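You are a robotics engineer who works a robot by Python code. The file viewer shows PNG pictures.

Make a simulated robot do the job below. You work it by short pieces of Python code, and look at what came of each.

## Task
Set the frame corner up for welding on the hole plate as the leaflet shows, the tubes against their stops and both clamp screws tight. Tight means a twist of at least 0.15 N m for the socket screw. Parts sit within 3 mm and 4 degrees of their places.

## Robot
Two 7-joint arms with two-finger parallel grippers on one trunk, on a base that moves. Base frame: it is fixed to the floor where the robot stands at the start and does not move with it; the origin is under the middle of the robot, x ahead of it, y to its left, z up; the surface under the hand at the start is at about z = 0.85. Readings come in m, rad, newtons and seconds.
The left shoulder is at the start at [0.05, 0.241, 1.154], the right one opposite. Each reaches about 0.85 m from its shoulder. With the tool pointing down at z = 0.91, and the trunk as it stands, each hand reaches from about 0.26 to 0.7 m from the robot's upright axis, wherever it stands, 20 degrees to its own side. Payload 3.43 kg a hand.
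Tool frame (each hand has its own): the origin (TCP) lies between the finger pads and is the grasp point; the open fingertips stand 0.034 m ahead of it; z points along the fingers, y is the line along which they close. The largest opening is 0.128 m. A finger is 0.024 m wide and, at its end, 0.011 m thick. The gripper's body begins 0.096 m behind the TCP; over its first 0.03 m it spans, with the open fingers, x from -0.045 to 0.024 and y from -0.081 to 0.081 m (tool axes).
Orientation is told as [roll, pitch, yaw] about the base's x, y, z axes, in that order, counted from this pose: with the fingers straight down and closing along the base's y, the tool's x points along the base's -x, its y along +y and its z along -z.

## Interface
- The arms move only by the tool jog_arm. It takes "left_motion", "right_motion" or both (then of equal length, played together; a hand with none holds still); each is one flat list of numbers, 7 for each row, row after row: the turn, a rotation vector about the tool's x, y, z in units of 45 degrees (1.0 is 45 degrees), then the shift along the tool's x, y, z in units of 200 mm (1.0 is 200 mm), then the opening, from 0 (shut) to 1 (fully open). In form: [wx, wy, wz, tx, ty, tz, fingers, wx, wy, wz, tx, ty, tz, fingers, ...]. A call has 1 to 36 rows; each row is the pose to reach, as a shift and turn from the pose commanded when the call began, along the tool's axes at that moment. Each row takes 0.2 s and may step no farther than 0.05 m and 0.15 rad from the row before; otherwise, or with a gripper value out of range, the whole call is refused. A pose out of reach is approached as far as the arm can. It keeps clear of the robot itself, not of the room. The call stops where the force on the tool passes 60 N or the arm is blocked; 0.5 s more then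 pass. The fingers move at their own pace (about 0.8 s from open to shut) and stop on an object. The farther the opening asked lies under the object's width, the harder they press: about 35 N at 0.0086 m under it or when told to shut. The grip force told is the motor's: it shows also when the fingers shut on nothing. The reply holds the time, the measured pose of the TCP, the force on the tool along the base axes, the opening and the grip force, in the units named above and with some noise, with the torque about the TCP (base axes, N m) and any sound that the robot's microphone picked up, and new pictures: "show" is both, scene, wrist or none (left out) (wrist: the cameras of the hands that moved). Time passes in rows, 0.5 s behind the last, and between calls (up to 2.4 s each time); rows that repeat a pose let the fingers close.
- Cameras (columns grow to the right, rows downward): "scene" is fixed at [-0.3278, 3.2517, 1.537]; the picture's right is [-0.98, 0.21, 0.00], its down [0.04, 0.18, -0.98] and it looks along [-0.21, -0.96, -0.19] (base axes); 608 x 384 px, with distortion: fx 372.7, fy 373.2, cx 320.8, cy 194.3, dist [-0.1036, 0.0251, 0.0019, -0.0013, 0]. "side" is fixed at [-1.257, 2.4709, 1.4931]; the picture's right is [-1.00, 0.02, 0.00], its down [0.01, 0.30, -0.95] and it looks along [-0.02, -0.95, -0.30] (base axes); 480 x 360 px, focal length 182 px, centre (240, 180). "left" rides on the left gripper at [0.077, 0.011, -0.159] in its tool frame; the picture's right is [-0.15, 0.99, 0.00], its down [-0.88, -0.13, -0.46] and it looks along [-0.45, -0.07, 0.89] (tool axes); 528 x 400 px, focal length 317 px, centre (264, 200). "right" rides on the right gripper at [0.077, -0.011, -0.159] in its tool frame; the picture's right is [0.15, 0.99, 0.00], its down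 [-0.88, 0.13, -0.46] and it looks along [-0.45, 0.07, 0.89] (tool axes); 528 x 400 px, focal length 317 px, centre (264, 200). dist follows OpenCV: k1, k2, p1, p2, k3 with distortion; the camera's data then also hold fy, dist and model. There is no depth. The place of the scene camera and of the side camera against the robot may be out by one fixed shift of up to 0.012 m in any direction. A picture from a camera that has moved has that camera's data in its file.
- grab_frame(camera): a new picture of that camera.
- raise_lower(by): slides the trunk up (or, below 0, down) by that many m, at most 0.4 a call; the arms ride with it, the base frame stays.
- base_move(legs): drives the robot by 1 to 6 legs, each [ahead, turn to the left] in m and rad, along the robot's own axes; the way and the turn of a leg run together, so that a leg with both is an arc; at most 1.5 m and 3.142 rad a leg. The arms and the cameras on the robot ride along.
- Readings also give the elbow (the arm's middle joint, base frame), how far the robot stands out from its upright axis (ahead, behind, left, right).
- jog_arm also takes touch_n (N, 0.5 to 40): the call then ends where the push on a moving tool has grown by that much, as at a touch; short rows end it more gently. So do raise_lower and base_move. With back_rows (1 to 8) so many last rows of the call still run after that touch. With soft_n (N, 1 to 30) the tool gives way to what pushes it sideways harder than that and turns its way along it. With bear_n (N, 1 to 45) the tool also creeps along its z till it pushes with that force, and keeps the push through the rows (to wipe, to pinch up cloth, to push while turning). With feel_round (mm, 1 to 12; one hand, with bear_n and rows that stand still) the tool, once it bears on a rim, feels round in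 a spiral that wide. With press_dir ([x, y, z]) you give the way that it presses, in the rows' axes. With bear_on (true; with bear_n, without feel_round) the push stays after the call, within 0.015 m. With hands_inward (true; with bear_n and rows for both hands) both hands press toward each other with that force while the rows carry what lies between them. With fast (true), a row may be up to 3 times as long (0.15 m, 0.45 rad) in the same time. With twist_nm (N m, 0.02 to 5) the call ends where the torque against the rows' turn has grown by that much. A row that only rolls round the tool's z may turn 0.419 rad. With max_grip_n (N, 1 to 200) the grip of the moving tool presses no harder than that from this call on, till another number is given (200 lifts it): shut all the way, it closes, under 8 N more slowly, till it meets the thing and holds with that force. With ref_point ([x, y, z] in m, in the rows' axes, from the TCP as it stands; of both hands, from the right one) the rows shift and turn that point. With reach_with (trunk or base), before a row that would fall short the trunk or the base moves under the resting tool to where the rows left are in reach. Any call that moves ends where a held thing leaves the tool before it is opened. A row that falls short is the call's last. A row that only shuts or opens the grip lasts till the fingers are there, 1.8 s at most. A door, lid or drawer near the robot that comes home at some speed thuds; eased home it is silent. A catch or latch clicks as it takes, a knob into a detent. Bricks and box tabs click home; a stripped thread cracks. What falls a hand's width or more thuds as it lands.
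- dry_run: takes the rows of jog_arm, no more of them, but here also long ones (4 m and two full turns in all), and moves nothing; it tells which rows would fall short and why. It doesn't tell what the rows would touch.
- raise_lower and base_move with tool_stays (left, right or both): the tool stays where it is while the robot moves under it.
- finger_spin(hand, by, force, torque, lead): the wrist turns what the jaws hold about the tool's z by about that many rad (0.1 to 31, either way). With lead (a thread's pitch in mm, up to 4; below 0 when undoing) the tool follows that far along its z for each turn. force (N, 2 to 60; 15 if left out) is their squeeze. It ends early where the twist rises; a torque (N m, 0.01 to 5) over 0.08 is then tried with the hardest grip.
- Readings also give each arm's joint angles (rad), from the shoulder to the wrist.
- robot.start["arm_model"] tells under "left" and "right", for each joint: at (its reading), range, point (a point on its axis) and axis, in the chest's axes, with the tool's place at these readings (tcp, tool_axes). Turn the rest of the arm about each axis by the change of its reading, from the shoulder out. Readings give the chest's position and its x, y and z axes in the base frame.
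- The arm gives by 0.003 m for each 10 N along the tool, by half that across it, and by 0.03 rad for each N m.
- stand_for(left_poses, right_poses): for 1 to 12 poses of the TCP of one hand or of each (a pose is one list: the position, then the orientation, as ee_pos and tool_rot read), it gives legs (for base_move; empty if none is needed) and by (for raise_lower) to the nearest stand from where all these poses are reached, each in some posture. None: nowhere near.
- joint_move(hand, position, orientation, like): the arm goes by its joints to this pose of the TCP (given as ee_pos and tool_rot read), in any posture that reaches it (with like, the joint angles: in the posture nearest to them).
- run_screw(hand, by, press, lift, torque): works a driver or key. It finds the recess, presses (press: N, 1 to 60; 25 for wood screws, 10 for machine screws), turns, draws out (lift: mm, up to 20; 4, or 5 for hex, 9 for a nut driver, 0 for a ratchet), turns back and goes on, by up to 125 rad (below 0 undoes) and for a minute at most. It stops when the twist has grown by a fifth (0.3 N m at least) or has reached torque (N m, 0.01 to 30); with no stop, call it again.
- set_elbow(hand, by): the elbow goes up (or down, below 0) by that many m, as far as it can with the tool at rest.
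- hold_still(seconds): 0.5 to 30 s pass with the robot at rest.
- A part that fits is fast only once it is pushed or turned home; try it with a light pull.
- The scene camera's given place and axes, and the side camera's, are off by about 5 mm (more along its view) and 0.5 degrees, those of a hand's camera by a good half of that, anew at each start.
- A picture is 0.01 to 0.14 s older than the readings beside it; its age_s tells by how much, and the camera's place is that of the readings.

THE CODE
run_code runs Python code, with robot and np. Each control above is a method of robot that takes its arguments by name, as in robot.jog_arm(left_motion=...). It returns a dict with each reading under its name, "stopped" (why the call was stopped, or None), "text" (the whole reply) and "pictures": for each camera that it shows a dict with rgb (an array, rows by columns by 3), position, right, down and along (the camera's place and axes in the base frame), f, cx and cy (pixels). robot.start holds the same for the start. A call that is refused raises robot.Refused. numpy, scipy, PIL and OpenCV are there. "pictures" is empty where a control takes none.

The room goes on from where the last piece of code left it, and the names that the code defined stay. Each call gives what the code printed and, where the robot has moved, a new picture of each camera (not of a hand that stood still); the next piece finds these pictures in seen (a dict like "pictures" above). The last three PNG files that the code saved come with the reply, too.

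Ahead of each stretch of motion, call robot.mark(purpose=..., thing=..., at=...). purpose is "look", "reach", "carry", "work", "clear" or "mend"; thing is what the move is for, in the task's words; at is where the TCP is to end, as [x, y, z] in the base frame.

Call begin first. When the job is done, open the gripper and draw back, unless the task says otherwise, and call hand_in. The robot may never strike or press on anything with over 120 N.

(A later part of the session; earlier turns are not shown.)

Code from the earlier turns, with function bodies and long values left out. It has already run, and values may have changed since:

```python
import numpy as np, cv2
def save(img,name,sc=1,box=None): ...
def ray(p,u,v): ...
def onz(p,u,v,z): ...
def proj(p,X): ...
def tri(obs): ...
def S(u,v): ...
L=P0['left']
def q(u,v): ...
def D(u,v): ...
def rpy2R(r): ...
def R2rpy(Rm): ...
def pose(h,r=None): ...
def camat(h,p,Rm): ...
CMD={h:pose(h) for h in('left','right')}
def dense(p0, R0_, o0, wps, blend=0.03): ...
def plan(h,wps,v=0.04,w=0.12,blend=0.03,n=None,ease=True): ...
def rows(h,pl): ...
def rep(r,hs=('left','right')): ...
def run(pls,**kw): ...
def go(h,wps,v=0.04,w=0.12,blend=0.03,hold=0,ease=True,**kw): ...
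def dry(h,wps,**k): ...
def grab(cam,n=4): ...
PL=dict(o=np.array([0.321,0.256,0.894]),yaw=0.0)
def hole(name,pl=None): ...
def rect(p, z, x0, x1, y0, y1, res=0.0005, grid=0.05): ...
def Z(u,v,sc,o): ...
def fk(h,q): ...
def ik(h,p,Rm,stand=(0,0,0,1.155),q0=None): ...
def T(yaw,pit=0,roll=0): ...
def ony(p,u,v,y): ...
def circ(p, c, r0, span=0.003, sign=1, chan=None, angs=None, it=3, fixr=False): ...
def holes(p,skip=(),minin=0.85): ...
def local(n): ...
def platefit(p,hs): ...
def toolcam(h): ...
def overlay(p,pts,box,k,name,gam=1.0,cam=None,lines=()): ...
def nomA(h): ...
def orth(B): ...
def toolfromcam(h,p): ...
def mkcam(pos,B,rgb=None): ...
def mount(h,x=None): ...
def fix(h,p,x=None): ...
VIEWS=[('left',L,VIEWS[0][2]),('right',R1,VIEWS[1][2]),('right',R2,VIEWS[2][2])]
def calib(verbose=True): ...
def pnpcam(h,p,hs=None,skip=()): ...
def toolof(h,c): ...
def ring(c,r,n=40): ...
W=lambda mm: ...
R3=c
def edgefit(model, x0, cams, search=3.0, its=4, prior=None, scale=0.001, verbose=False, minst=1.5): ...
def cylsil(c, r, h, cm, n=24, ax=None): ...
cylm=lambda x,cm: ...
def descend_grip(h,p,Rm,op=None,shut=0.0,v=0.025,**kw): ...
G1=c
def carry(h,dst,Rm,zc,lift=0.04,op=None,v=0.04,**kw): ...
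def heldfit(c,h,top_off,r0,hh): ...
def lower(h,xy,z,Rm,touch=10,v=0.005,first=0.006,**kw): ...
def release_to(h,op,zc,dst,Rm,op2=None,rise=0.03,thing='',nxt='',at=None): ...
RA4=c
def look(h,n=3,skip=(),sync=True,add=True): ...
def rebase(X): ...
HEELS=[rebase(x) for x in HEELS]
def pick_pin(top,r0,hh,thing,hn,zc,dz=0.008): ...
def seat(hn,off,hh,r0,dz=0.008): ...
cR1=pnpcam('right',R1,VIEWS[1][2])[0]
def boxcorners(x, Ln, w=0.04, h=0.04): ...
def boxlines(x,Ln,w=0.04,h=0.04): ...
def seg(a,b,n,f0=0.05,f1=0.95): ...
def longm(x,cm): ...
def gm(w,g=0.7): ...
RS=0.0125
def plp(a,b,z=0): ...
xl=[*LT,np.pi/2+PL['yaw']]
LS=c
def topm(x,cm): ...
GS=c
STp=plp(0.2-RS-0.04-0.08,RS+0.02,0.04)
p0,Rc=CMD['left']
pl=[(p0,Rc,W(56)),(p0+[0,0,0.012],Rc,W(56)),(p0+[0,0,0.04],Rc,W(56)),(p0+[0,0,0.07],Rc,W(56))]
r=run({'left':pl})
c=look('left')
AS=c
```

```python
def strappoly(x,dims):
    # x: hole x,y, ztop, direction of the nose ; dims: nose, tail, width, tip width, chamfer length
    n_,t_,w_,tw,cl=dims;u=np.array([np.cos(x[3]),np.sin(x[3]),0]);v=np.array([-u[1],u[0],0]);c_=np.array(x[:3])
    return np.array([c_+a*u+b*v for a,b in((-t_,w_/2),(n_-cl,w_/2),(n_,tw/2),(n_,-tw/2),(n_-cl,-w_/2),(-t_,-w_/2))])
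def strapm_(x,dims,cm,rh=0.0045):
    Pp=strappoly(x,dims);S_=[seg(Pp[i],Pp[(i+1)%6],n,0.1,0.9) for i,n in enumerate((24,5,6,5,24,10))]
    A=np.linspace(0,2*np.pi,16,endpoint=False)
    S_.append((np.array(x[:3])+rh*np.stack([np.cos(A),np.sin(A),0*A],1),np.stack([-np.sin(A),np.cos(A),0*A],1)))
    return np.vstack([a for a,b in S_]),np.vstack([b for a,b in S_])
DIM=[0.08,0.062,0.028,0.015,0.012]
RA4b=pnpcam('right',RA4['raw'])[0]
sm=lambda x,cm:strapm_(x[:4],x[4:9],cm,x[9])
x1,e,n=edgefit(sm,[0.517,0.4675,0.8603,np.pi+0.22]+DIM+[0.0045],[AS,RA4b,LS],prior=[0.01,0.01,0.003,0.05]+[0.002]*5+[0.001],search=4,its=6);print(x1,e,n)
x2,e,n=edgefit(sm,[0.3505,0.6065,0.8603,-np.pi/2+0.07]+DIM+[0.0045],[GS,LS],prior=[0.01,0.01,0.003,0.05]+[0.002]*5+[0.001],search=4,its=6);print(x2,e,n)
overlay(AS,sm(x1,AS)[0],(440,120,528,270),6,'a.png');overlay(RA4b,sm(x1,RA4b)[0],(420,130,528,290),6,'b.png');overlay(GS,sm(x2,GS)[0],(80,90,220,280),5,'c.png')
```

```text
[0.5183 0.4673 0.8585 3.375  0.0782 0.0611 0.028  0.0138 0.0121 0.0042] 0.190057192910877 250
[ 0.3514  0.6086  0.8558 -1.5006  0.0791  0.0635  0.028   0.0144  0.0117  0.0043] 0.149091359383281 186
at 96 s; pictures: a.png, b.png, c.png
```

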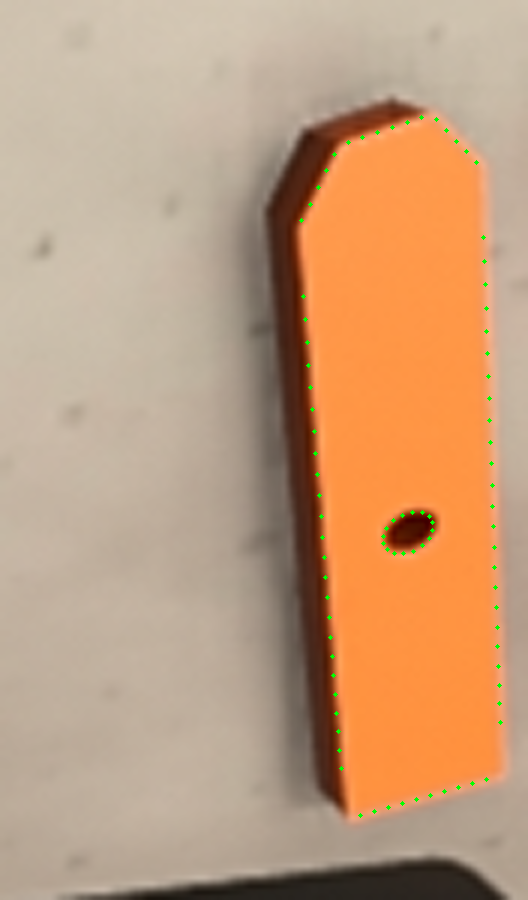

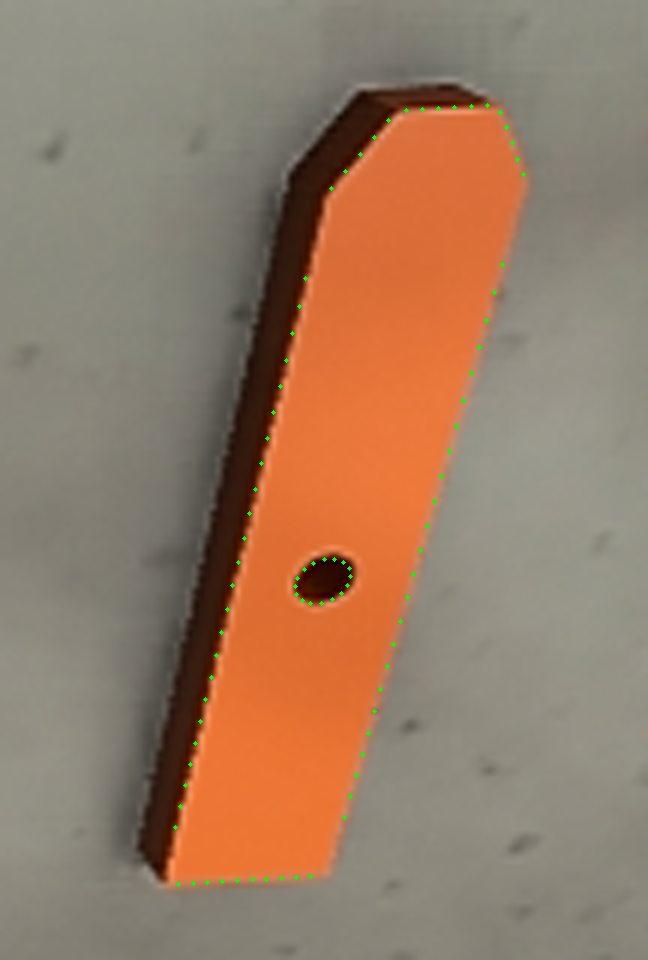

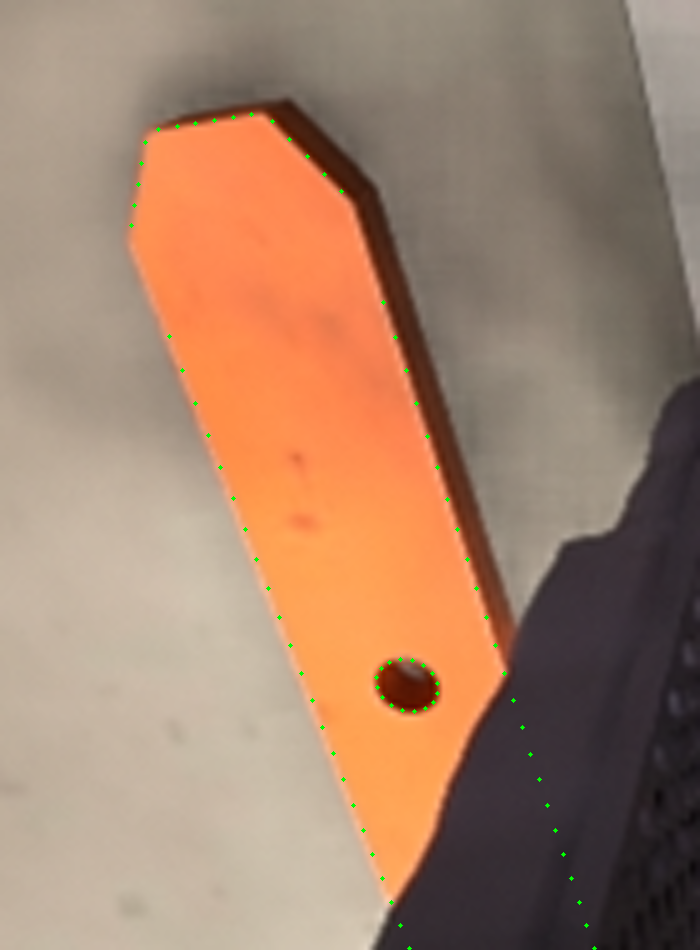

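```python
DIM=[0.078,0.062,0.028,0.014,0.012]
S1=np.array([0.5183,0.4673,0.8583,3.375]);S2=np.array([0.351,0.6075,0.8583,-1.5006])
def sgrip(S): return np.array([S[0]+0.007*np.cos(S[3]),S[1]+0.007*np.sin(S[3]),0.8483+0.0015+0.034])
g=sgrip(S2)
robot.mark(purpose='reach',thing='strap',at=g.tolist())
r=go('left',[(np.array([0.37,0.45,1.01]),T(1.0),W(56)),(g+[0,0,0.08],T(S2[3]+np.pi),W(54))],blend=0.1)
robot.mark(purpose='reach',thing='heel',at=(HEELS[0]+[0,0,0.004]).tolist())
c,off=pick_pin(HEELS[0],0.0149,0.040,'heel','D2',1.01,dz=0.004)
RD2=c
```

```text
t 99.8 stopped: None
  left pos [0.3511, 0.6022, 0.962] rot [0.0, -0.006, 1.642] F [0.3, 0.0, 0.4] M [0.03, -0.02, -0.01] w 0.0547 g 0.1
  >> left joints allow a turn about the tool's z of: [1.396, -4.538]
tool [ 0.5067 -0.2242  1.0008] [ 0.007  -0.0005  0.0015] | vs cmd [ 1.5 -0.5  1.2] [ 7.  -0.5  1.5] vs read [-2.  0.  0.]
seen [ 0.5049 -0.2235  0.9326  0.0149  0.0398] d [-0.2  0.2 -0. ] 0.1
t 102.1 stopped: None
  right pos [0.505, -0.2239, 0.9348] rot [0.006, -0.001, 0.001] F [-0.6, -1.2, 0.3] M [-0.09, 0.01, 0.02] w 0.0291 g 34.5
  >> right joints allow a turn about the tool's z of: [5.061, -0.873]
t 105.3 stopped: None
  right pos [0.3695, 0.1052, 0.9564] rot [0.008, -0.001, 0.002] F [-0.3, -1.6, -2.6] M [0.02, 0.0, -0.01] w 0.0291 g 34.6
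  >> right joints allow a turn about the tool's z of: [5.061, -1.745]
pnp 12 [ 0.  -0.1  0.5  0.5  0.9 -1.7]
tool [0.3699 0.1045 0.9558] [0.0059 0.0014 0.0004] | vs cmd [ 0.5 -1.6 -0.4] [5.9 1.4 0.4] vs read [ 0.4 -0.7 -0.6]
held [0.3698 0.1045 0.9528 0.0149 0.0394] rel tool mm [-0.1 -0.  -3. ] 0.2
at 105 s; pictures: scene, right, left, side, a.png
```

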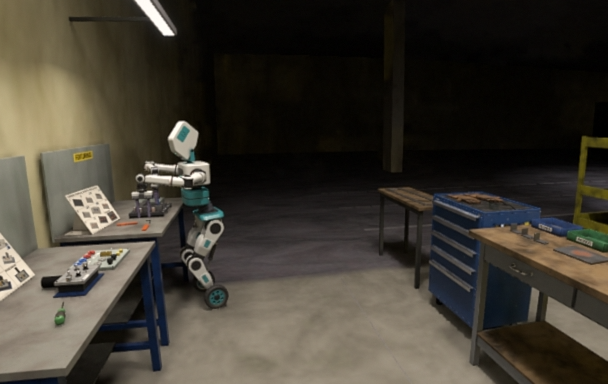

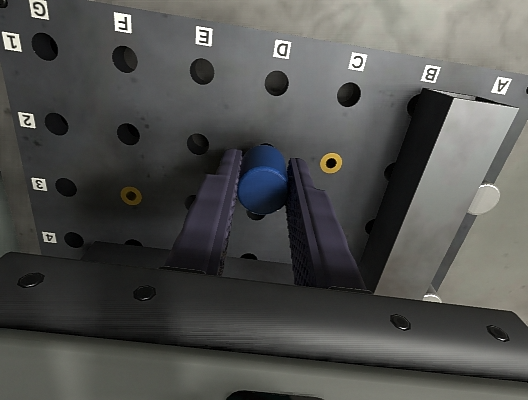

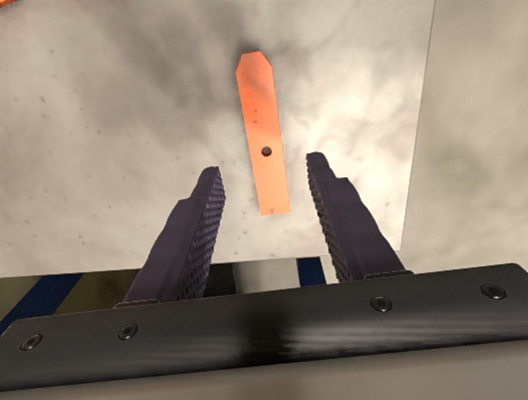

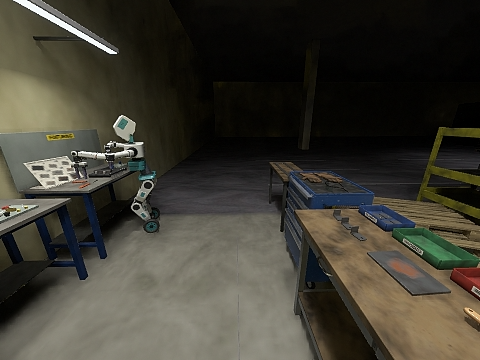

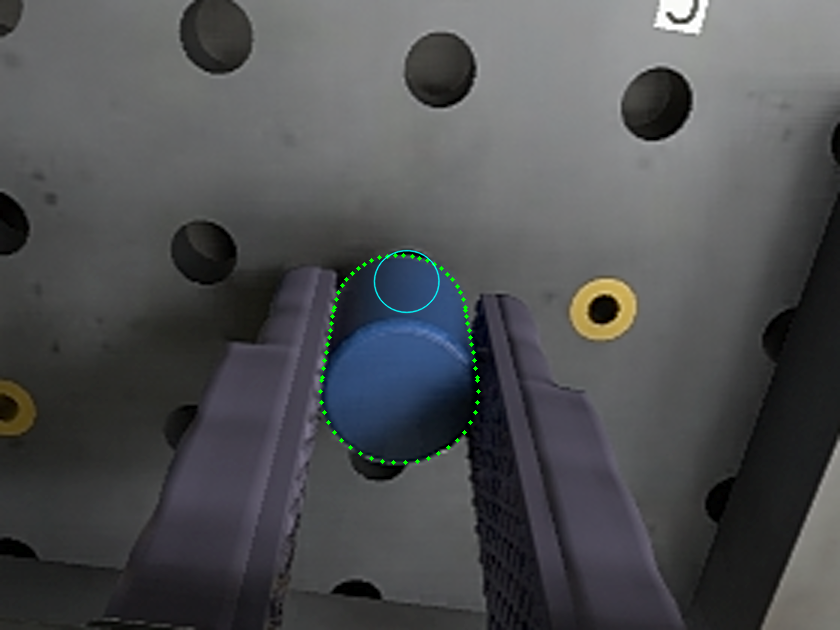

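```python
ok=seat('D2',off+[0,0.0004,0],0.040,0.0149,dz=0.003)
```

```text
t 107.3 stopped: None
  right pos [0.3705, 0.1069, 0.9313] rot [-0.001, -0.002, 0.003] F [-0.9, -5.3, 2.4] M [-0.14, 0.01, -0.03] w 0.0291 g 34.9
  >> right joints allow a turn about the tool's z of: [4.189, -1.745]
pnp 11 [ 0.9  0.  -0.5 -1.4  1.5  0.3]
tool [0.3697 0.1068 0.9302] [-0.0023  0.001   0.002 ] | vs cmd [0.2 1.  2.9] [-3.8  0.6  1.9] vs read [-0.8 -0.1 -1.1]
height over seat mm -1.054262707641196
at 107 s; pictures: scene, right, side, b.png
```

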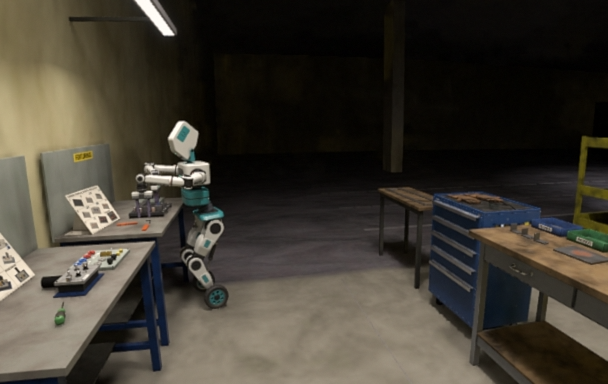

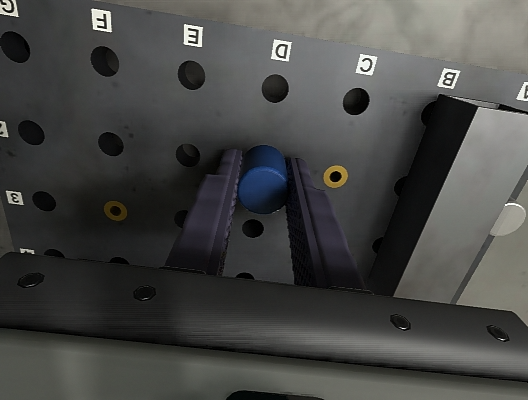

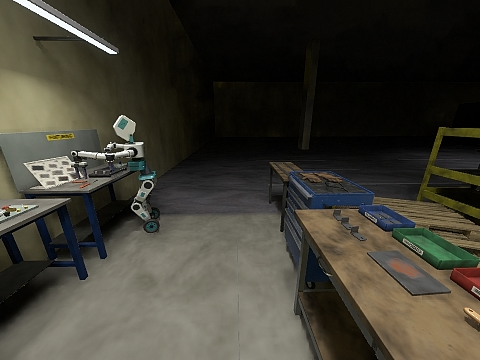

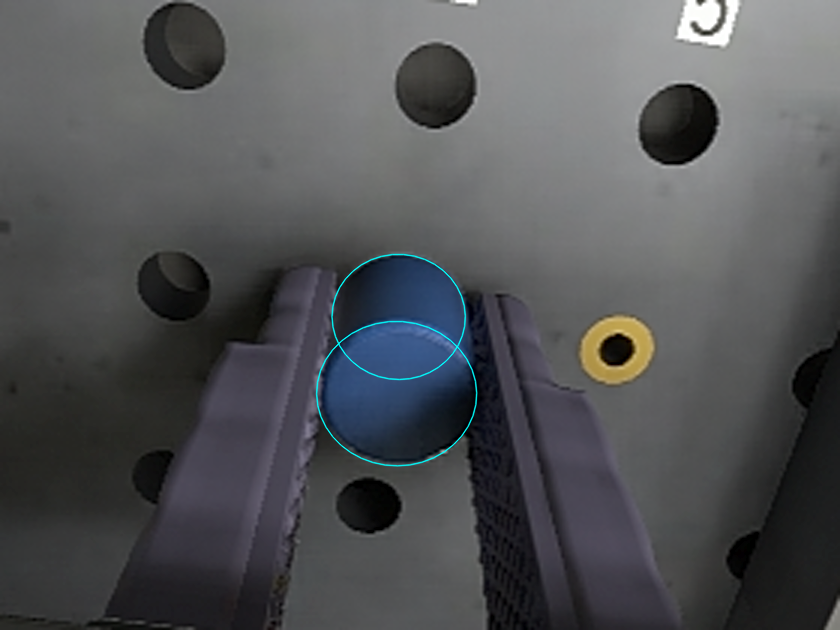

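```python
r=release_to('right',W(52),1.005,HEELS[1]+[0,0,0.06],T(0),W(52),rise=0.04,thing='heel in D2',nxt='heel',at=HEELS[1]+[0,0,0.004])
c,off=pick_pin(HEELS[1],0.0149,0.040,'heel','F2',1.005,dz=0.004)
RF2=c
assert np.linalg.norm(off[:2])<0.003
d=(c['tool'][0]+off-hole('F2'))[:2]
ok=seat('F2',off-0.25*np.array([*d,0]),0.040,0.0149,dz=0.003)
```

```text
t 109.2 stopped: None
  right pos [0.372, 0.1078, 0.9692] rot [0.008, -0.002, 0.001] F [0.7, -0.8, -0.5] M [-0.08, -0.01, -0.03] w 0.0524 g 0.2
  >> right joints allow a turn about the tool's z of: [5.061, -1.745]
t 112.9 stopped: None
  right pos [0.5049, -0.2895, 0.9939] rot [0.005, -0.003, 0.002] F [-0.3, 0.2, 0.2] M [-0.02, 0.02, 0.0] w 0.0524 g 0.1
  >> right joints allow a turn about the tool's z of: [5.236, -0.524]
tool [ 0.5061 -0.2892  0.9938] [ 0.004  -0.0013  0.0004] | vs cmd [1.  4.3 1.2] [ 4.  -1.3  0.4] vs read [ 1.2  0.3 -0.1]
seen [ 0.5071 -0.2924  0.9326  0.0148  0.0398] d [ 2.   1.1 -0. ] 0.1
t 114.8 stopped: None
  right pos [0.5064, -0.2932, 0.9349] rot [0.005, -0.003, 0.002] F [0.1, -0.6, 0.7] M [0.01, 0.0, -0.03] w 0.0293 g 34.6
  >> right joints allow a turn about the tool's z of: [5.236, -0.524]
t 118.0 stopped: None
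  right pos [0.3671, 0.0046, 0.955] rot [0.005, -0.003, 0.002] F [-0.8, -0.7, -3.2] M [0.02, -0.01, 0.0] w 0.0293 g 34.8
  >> right joints allow a turn about the tool's z of: [4.189, -1.745]
pnp 10 [ 0.2  0.5 -0.1 -2.9  0.4  0.2]
tool [0.3663 0.0045 0.9542] [ 0.0018 -0.0007  0.0012] | vs cmd [-3.2 -1.7 -2. ] [ 1.8 -0.7  1.2] vs read [-0.8 -0.1 -0.8]
held [0.3661 0.0045 0.9512 0.0149 0.0389] rel tool mm [-0.3 -0.  -3. ] 0.19
t 120.0 stopped: None
  right pos [0.3714, 0.0068, 0.9308] rot [0.003, -0.001, 0.002] F [-2.7, -0.7, 2.0] M [0.0, 0.05, 0.04] w 0.0293 g 35.0
  >> right joints allow a turn about the tool's z of: [4.189, -1.745]
pnp 10 [ 0.1  0.1 -1.6  0.2  0.  -0.1]
tool [0.3705 0.0063 0.9296] [0.002  0.0011 0.0027] | vs cmd [1.6 0.6 2.3] [1.5 1.2 2.4] vs read [-0.9 -0.5 -1.2]
height over seat mm -1.6540768580245446
at 120 s; pictures: scene, right, side, a.png, b.png
```

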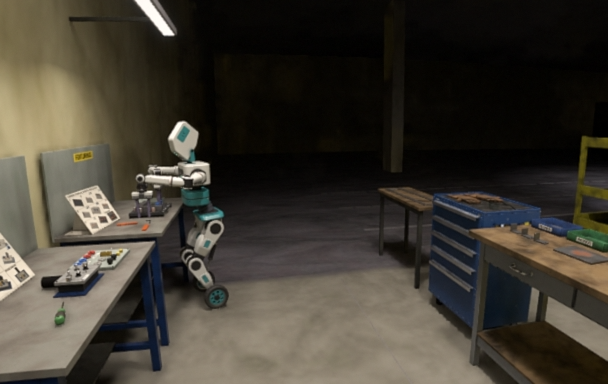

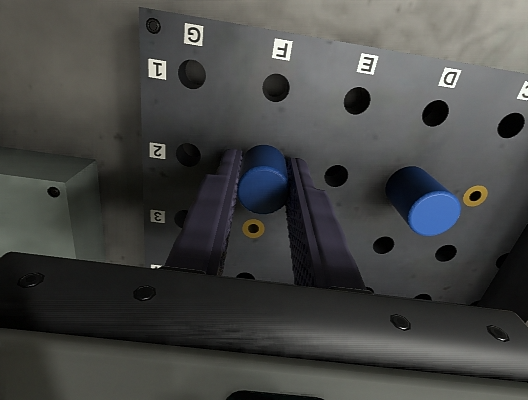

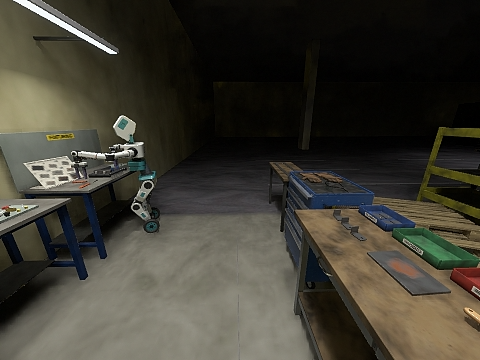

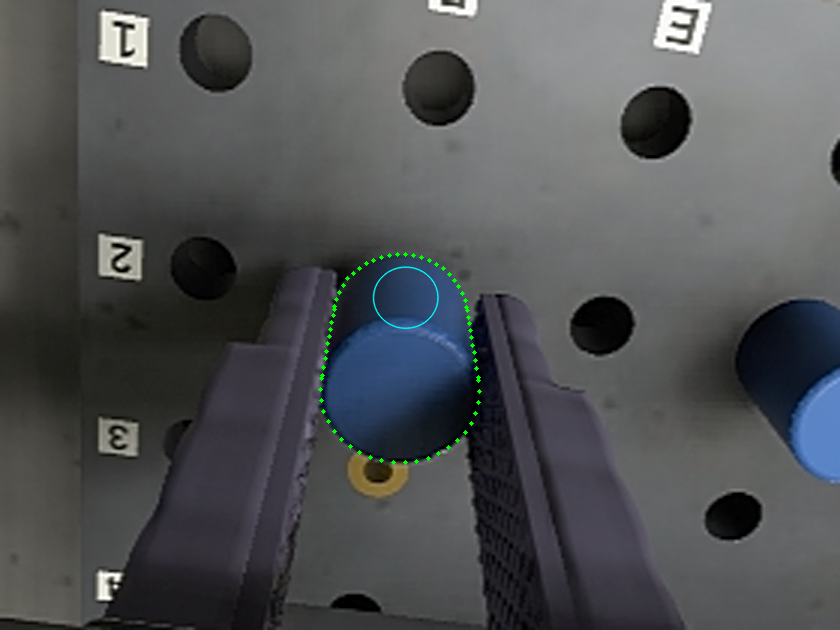

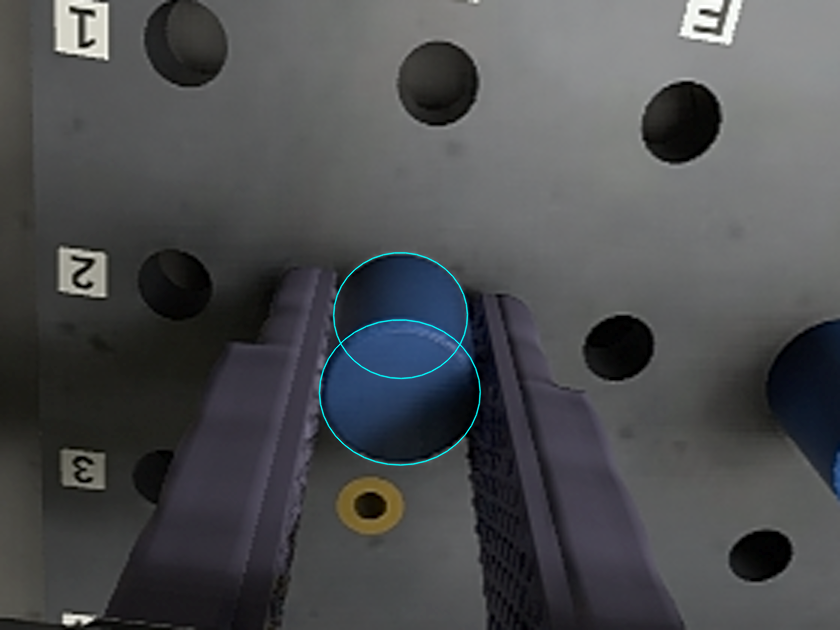

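```python
cR3=pnpcam('right',R3['raw'])[0];cL0=pnpcam('left',L,VIEWS[0][2])[0]
cG1=fix('right',G1['raw'])
SCR=[]
for x0,cams in(([0.4315,-0.1885,0.918,0.0065,0.008],[cR3,cR1,cG1]),([0.4315,-0.258,0.918,0.0065,0.008],[cR3,cR1])):
    x,e,n=edgefit(cylm,x0,cams,prior=[0.01,0.01,0.005,0.001,0.001],search=4,its=6);print(x,e,n);SCR.append(x)
pts=lambda cm:np.vstack([cylm(x,cm)[0] for x in SCR])
overlay(cR3,pts(cR3),(90,0,260,60),8,'a.png',0.7);overlay(cL0,pts(cL0),(0,235,90,285),12,'b.png',0.7,lines=[ring([x[0],x[1],0.8926],0.004) for x in SCR]);overlay(cG1,pts(cG1),(50,0,250,60),7,'c.png',0.7)
```

```text
[ 0.4301 -0.1888  0.9116  0.0064  0.0077] 0.2030868383839095 209
[ 0.4304 -0.259   0.9113  0.0061  0.0119] 0.178457408490645 125
at 120 s; pictures: a.png, b.png, c.png
```

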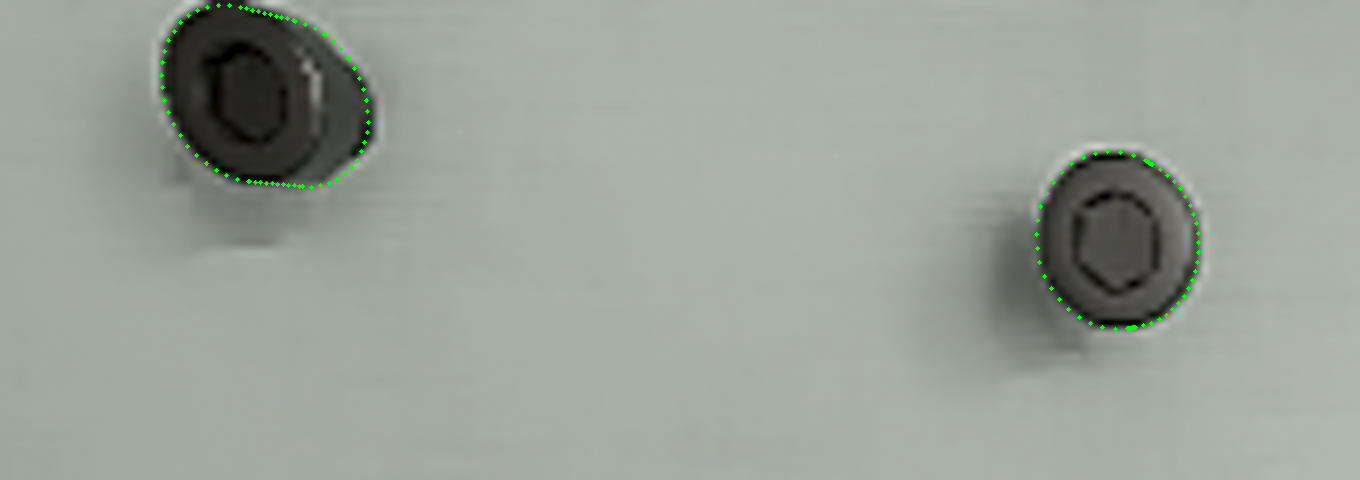

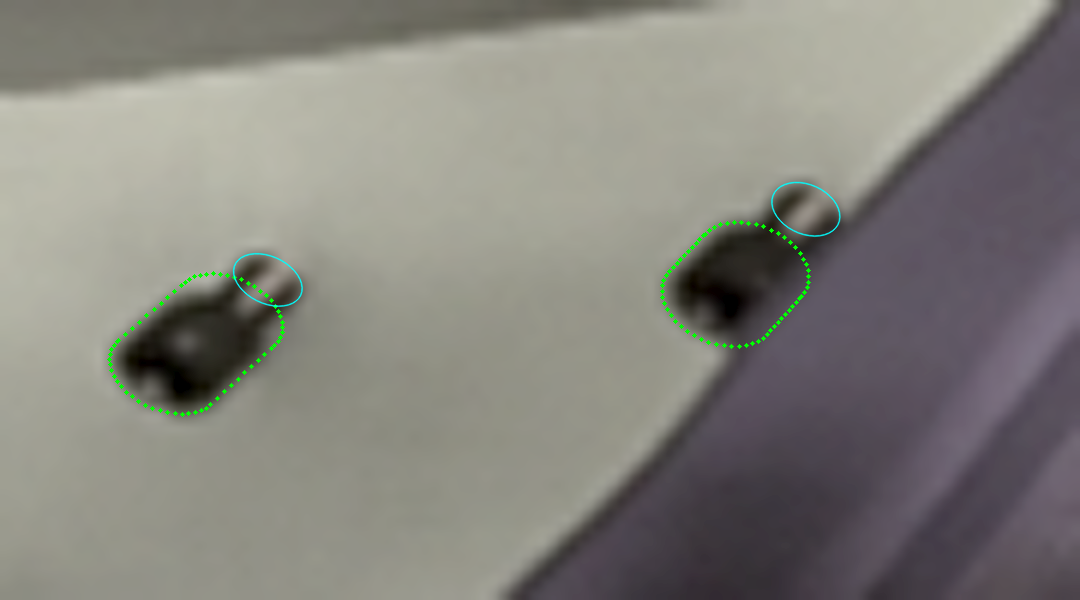

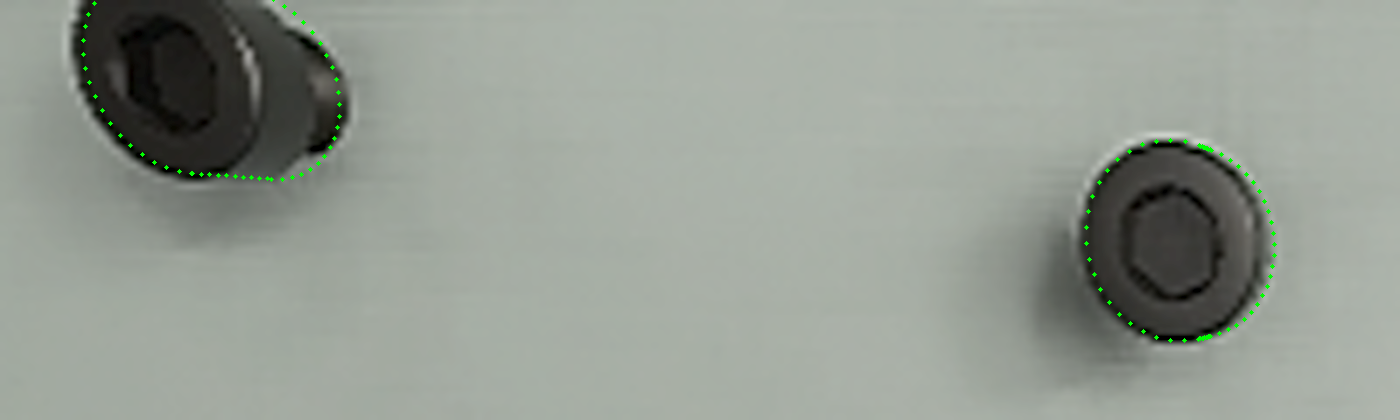

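```python
SCR=[np.array([0.4301,-0.1888,0.9116]),np.array([0.4303,-0.2588,0.9116])]
r=release_to('right',W(52),1.0,SCR[1]+[0,0,0.075],T(0),W(32),rise=0.04,thing='heel in F2',nxt='clamp screw',at=SCR[1]+[0,0,0.027])
c=look('left');HS2=c
sm=lambda x,cm:strapm_(x[:4],DIM,cm,0.0043)
x2,e,n=edgefit(sm,S2,[c],prior=[0.01,0.01,0.003,0.05],search=4,its=6);print(x2,e,n)
overlay(c,sm(x2,c)[0],(180,30,360,240),5,'a.png',1.2)
```

```text
t 121.9 stopped: None
  right pos [0.372, 0.0067, 0.9684] rot [0.005, -0.003, 0.002] F [-0.1, 0.2, -0.2] M [0.01, 0.01, 0.01] w 0.0522 g 0.0
  >> right joints allow a turn about the tool's z of: [4.189, -1.745]
t 124.1 stopped: None
  right pos [0.4343, -0.2571, 0.9893] rot [0.004, -0.005, 0.006] F [0.5, -0.9, 0.3] M [0.03, 0.02, -0.01] w 0.0316 g 0.1
  >> right joints allow a turn about the tool's z of: [5.061, -0.873]
tool [0.3515 0.6    0.9626] [-0.0003 -0.0028  1.6399] | vs cmd [ 0.  -0.5 -1.2] [ 2.8 -0.2 -1.1] vs read [ 0.  -1.8  0.4]
[ 0.3504  0.6069  0.8574 -1.5002] 0.10282924323768602 94
at 124 s; pictures: scene, right, side, a.png
```

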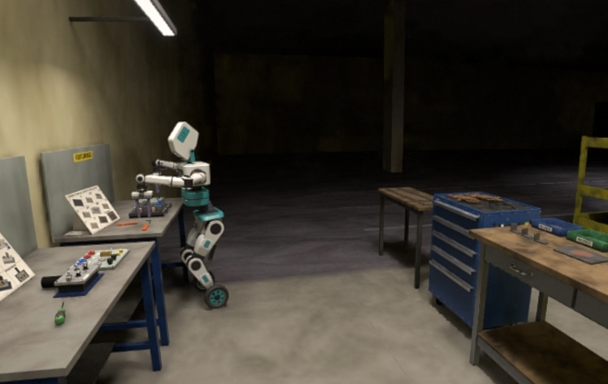

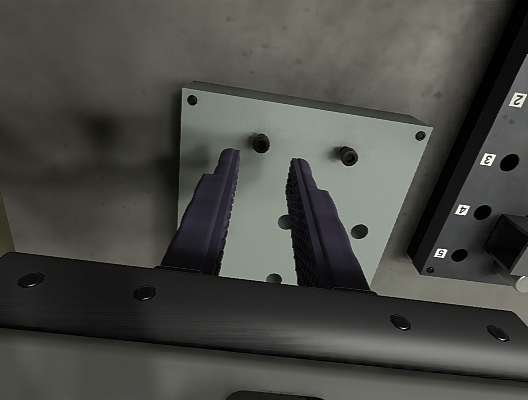

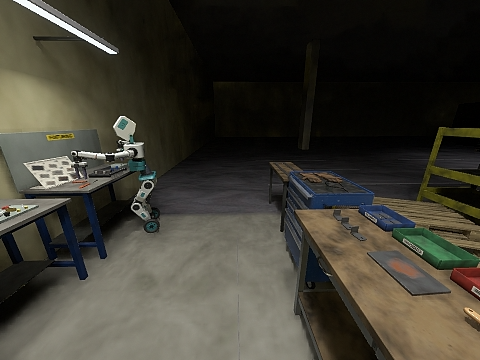

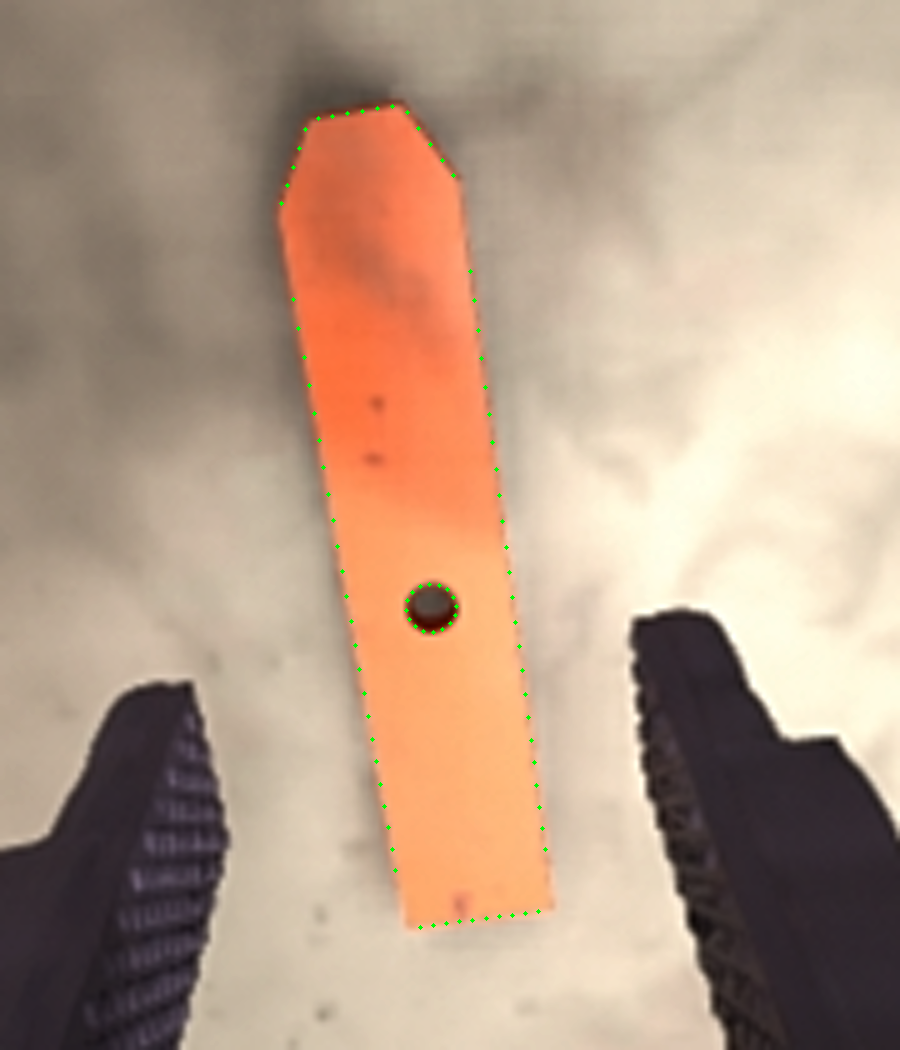

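```python
S2=x2;g=sgrip(S2);g[2]=0.8843
robot.mark(purpose='reach',thing='strap',at=g.tolist())
r=descend_grip('left',g,T(S2[3]+np.pi),W(48),v=0.022)
c=look('left',sync=False);GS2=c
x2,e,n=edgefit(sm,S2,[c],prior=[0.01,0.01,0.003,0.05],search=4,its=6);print(x2,e,n)
a,Rm=c['tool'];print('rel',Rm.T@(x2[:3]-a))
overlay(c,sm(x2,c)[0],(180,0,360,290),4,'a.png',1.2)
```

```text
t 126.4 stopped: None
  left pos [0.3513, 0.6021, 0.886] rot [0.0, -0.006, 1.64] F [-0.3, -0.7, -0.1] M [0.05, -0.02, 0.01] w 0.028 g 35.0
  >> left joints allow a turn about the tool's z of: [1.396, -4.538]
tool [0.3526 0.6022 0.886 ] [-0.0024 -0.0051  1.6407] | vs cmd [1.6 2.3 1.7] [ 5.2 -2.1 -0.7] vs read [1.3 0.1 0. ]
[ 0.3525  0.6081  0.8585 -1.5001] 0.10725856764670091 94
rel [-0.0058 -0.0002  0.0276]
at 126 s; pictures: scene, left, side, a.png
```

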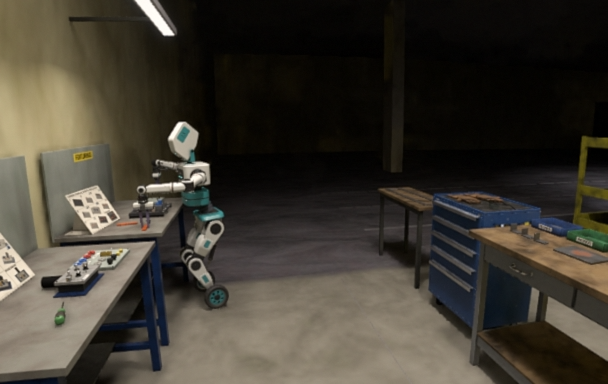

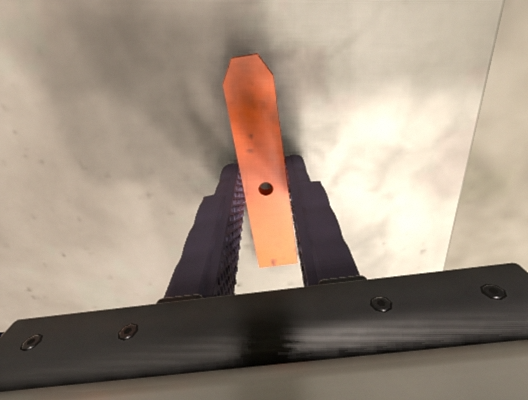

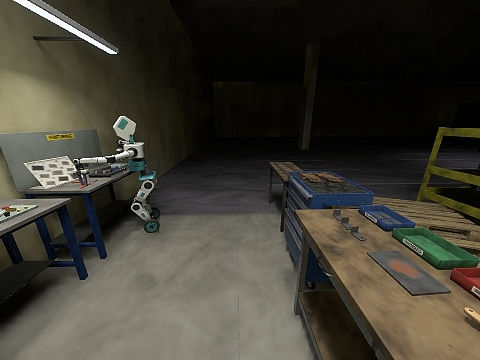

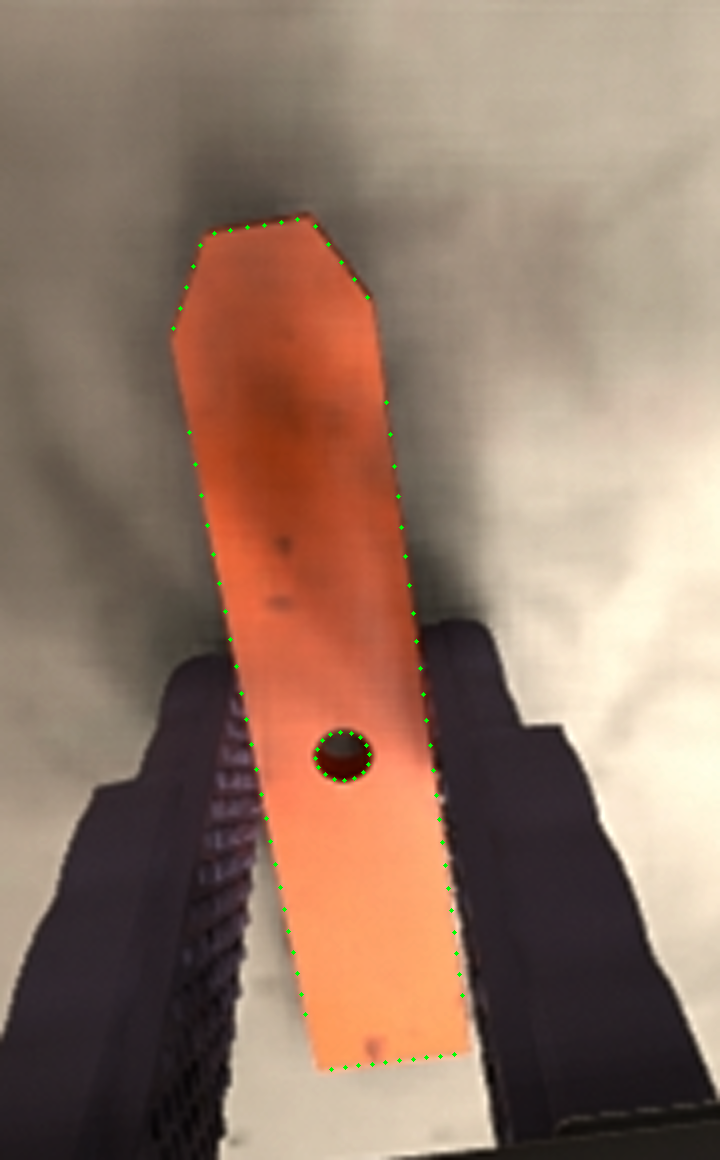

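```python
hp=hole('F3');yy=np.pi+PL['yaw']
dst=hp+[0.0058,0,0.05+0.0276+0.008]
robot.mark(purpose='carry',thing='strap to the long tube and heel F2',at=(dst-[0,0,0.008]).tolist())
p0,Rc=CMD['left']
dry('left',[(np.array([p0[0],p0[1],1.0]),Rc),(np.array([dst[0],dst[1],1.0]),T(yy)),(dst,T(yy))])
r=carry('left',dst,T(yy),1.005,lift=0.015)
c=look('left');HF3=c;a,Rm=c['tool']
x2,e,n=edgefit(sm,[*(a+Rm@[-0.0058,-0.0002,0.0276]),R2rpy(Rm)[2]-np.pi],[c],prior=[0.01,0.01,0.003,0.05],search=3,its=5);print(x2,e,n,'rel',Rm.T@(x2[:3]-a),'hole',hp)
overlay(c,sm(x2,c)[0],(0,0,528,300),2.6,'a.png',1.0,lines=boxlines(xl,0.27)[:1]+[ring(hole('F2')+[0,0,0.04],0.015)])
```

```text
20 every row is in reach
t 131.0 stopped: None
  left pos [0.4293, 0.0069, 0.9718] rot [-0.007, 0.0, 3.142] F [0.3, 0.7, -3.4] M [-0.01, -0.01, -0.02] w 0.028 g 34.9
  >> left joints allow a turn about the tool's z of: [4.189, -1.745]
pnp 10 [-0.7 -0.9 -0.2 -0.4  0.3  0.7]
tool [0.4291 0.0068 0.9725] [-0.0049  0.0024  3.14  ] | vs cmd [ 3.7  0.5 -1.4] [ 4.9 -2.4 -3.8] vs read [-0.2 -0.1  0.7]
[ 0.4235  0.0072  0.945  -0.0005] 0.19644096513312376 94 rel [-0.0057 -0.0003  0.0274] hole [0.4196 0.0063 0.8883]
at 131 s; pictures: scene, left, side, a.png
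```

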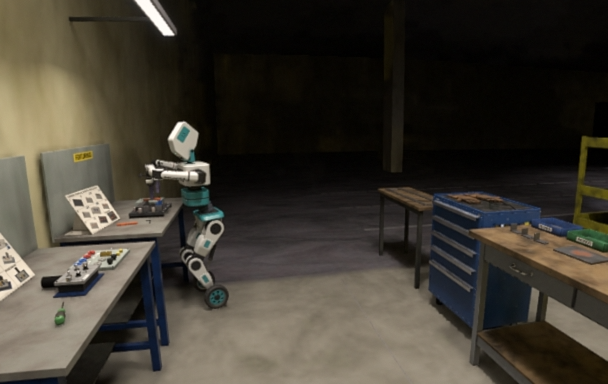

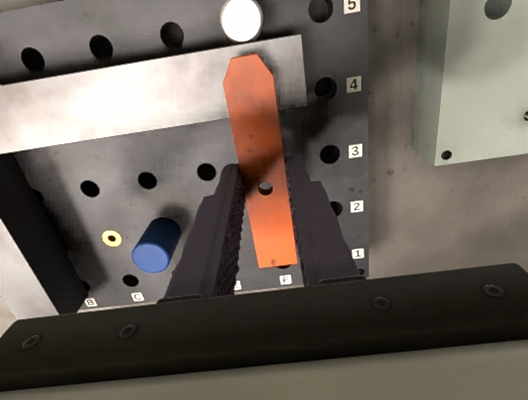

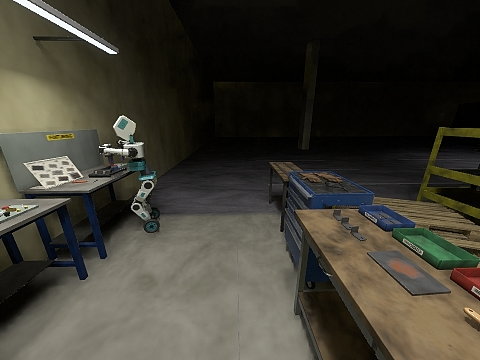

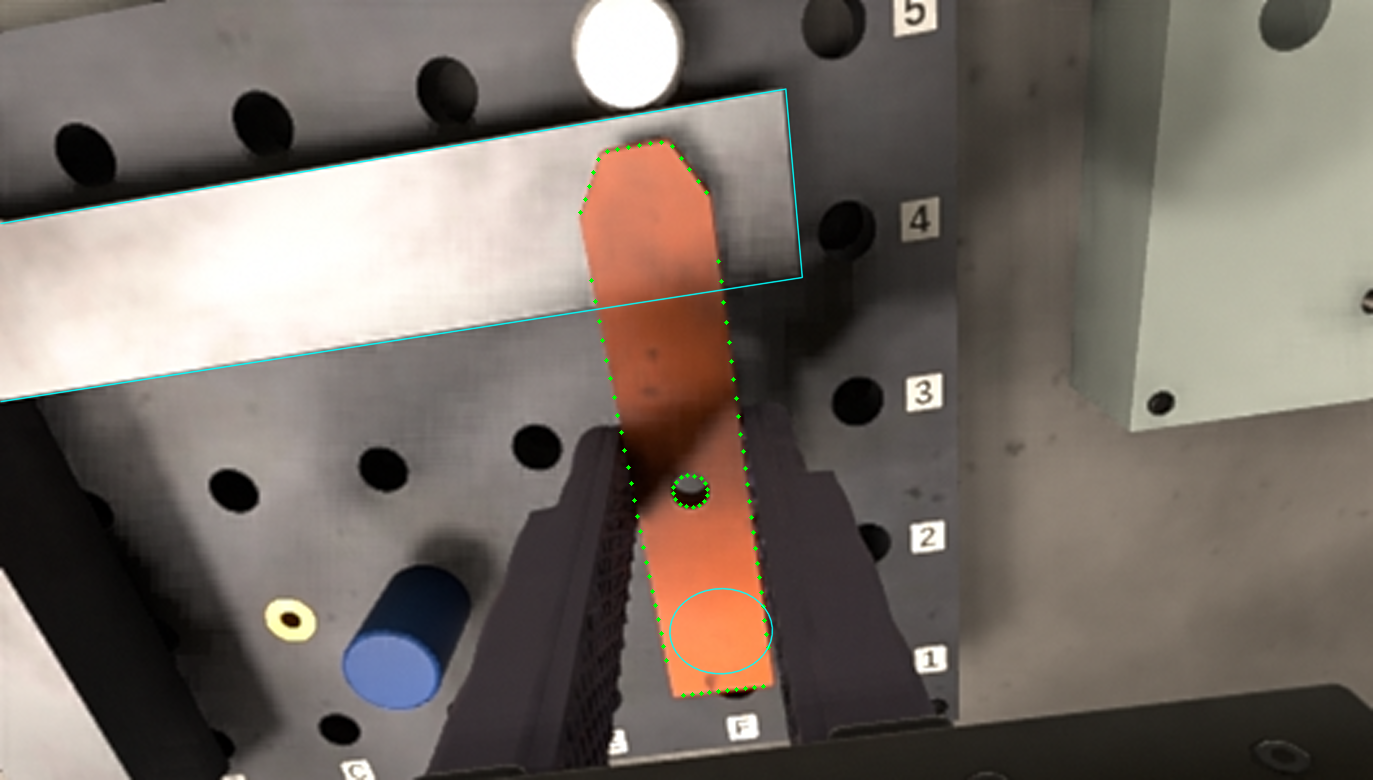

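```python
p0,Rc=CMD['left'];d=hp-x2[:3]
pl=[(p0+[d[0]*0.6,d[1]*0.6,-0.002],Rc,0),(p0+[d[0]*0.92,d[1]*0.9,-0.0045],Rc,0)]
r=run({'left':pl})
def strapcheck(hp,rel,yaw_off,zfix=None):
    c=look('left');a,Rm=c['tool']
    x0=[*(a+Rm@rel),R2rpy(Rm)[2]+yaw_off]
    x,e,n=edgefit(sm,x0,[c],prior=[0.01,0.01,0.003,0.05],search=3,its=5);print(x,round(e,2),'rel',Rm.T@(x[:3]-a),'off mm',((x[:3]-hp-[0,0,0.05])*1000).round(2))
    return c,x
c,x2=strapcheck(hp,[-0.0057,-0.0003,0.0274],-np.pi)
```

```text
t 131.7 stopped: None
  left pos [0.4248, 0.0068, 0.9674] rot [-0.005, 0.0, 3.142] F [0.6, -0.5, -2.0] M [0.02, 0.03, 0.02] w 0.028 g 35.1
  >> left joints allow a turn about the tool's z of: [4.189, -1.745]
pnp 10 [ 1.   0.3  0.  -1.  -1.9 -1.1]
tool [0.426  0.0072 0.9683] [-0.0039  0.0034  3.1404] | vs cmd [0.5 1.3 0.3] [ 2.7 -2.8 -2.5] vs read [1.2 0.4 0.9]
[0.4204 0.0076 0.9408 0.0001] 0.19 rel [-0.0057 -0.0002  0.0275] off mm [0.8  1.32 2.56]
at 132 s; pictures: scene, left, side
```

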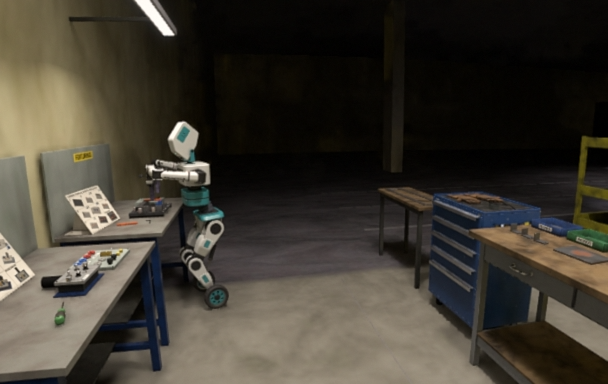

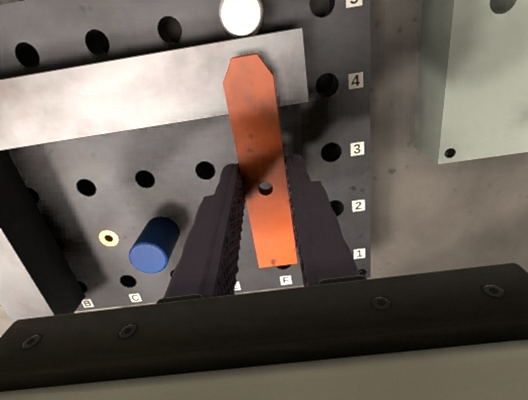

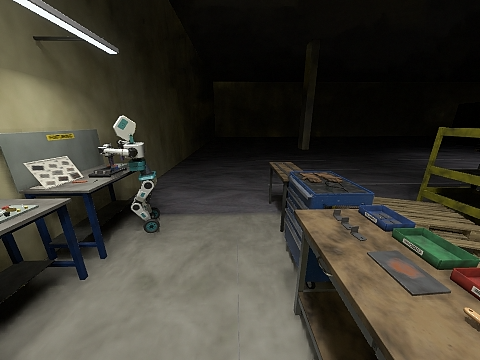

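```python
p0,Rc=CMD['left'];d=hp-x2[:3]
pl=[(p0+[d[0],d[1],-0.001],Rc,0),(p0+[d[0],d[1],-0.0022],Rc,0),(p0+[d[0],d[1],-0.0038],Rc,0)]
r=run({'left':pl})
keep=CMD['left']
c,x2=strapcheck(hp,[-0.0057,-0.0003,0.0274],-np.pi)
CMD['left']=keep
```

```text
t 132.5 stopped: None
  left pos [0.4236, 0.0063, 0.9649] rot [-0.005, 0.0, 3.141] F [0.1, 0.3, -2.1] M [0.02, 0.07, -0.01] w 0.028 g 34.9
  >> left joints allow a turn about the tool's z of: [4.189, -1.745]
pnp 10 [-1.3 -0.1 -0.7 -0.4 -1.6 -1.4]
tool [0.4243 0.0056 0.9664] [-0.0038  0.0023  3.1396] | vs cmd [-0.9 -0.3  1.9] [ 1.9 -1.  -2.6] vs read [ 0.7 -0.7  1.5]
[ 0.4187  0.006   0.9388 -0.0012] 0.2 rel [-0.0057 -0.0003  0.0275] off mm [-0.93 -0.27  0.57]
at 133 s; pictures: scene, side
```

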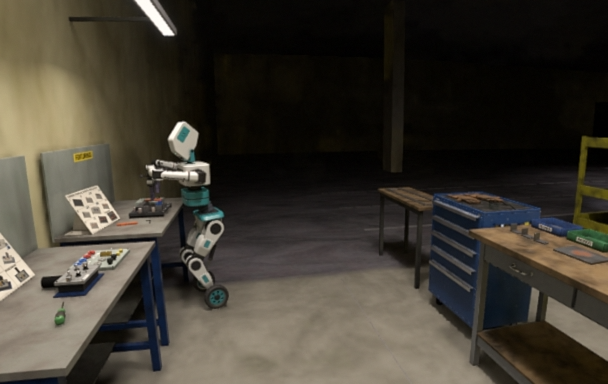

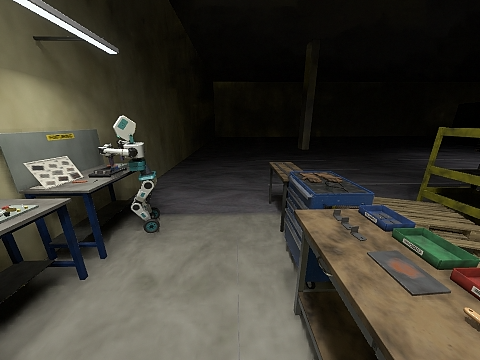

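```python
p0,Rc=CMD['left']
pl=[(p0+[0.0009,0.0002,0],Rc,0),(p0+[0.0009,0.0002,-0.0014],Rc,0)]
r=run({'left':pl})
keep=CMD['left']
c,x2=strapcheck(hp,[-0.0057,-0.0003,0.0274],-np.pi)
CMD['left']=keep
```

```text
t 133.2 stopped: None
  left pos [0.4237, 0.0059, 0.9646] rot [-0.002, -0.005, 3.139] F [0.1, 0.2, 2.2] M [-0.01, 0.18, -0.05] w 0.028 g 35.2
  >> left joints allow a turn about the tool's z of: [4.189, -1.745]
pnp 9 [-1.1  1.2 -0.6  0.5 -1.  -0.3]
tool [0.4246 0.0056 0.9653] [-0.0026 -0.0025  3.1392] | vs cmd [-1.5 -0.5  2.2] [ 0.7  3.8 -3. ] vs read [ 0.9 -0.3  0.7]
[ 0.419   0.006   0.9383 -0.002 ] 0.2 rel [-0.0056 -0.0002  0.0271] off mm [-0.61 -0.3   0.  ]
at 133 s; pictures: scene, side
```

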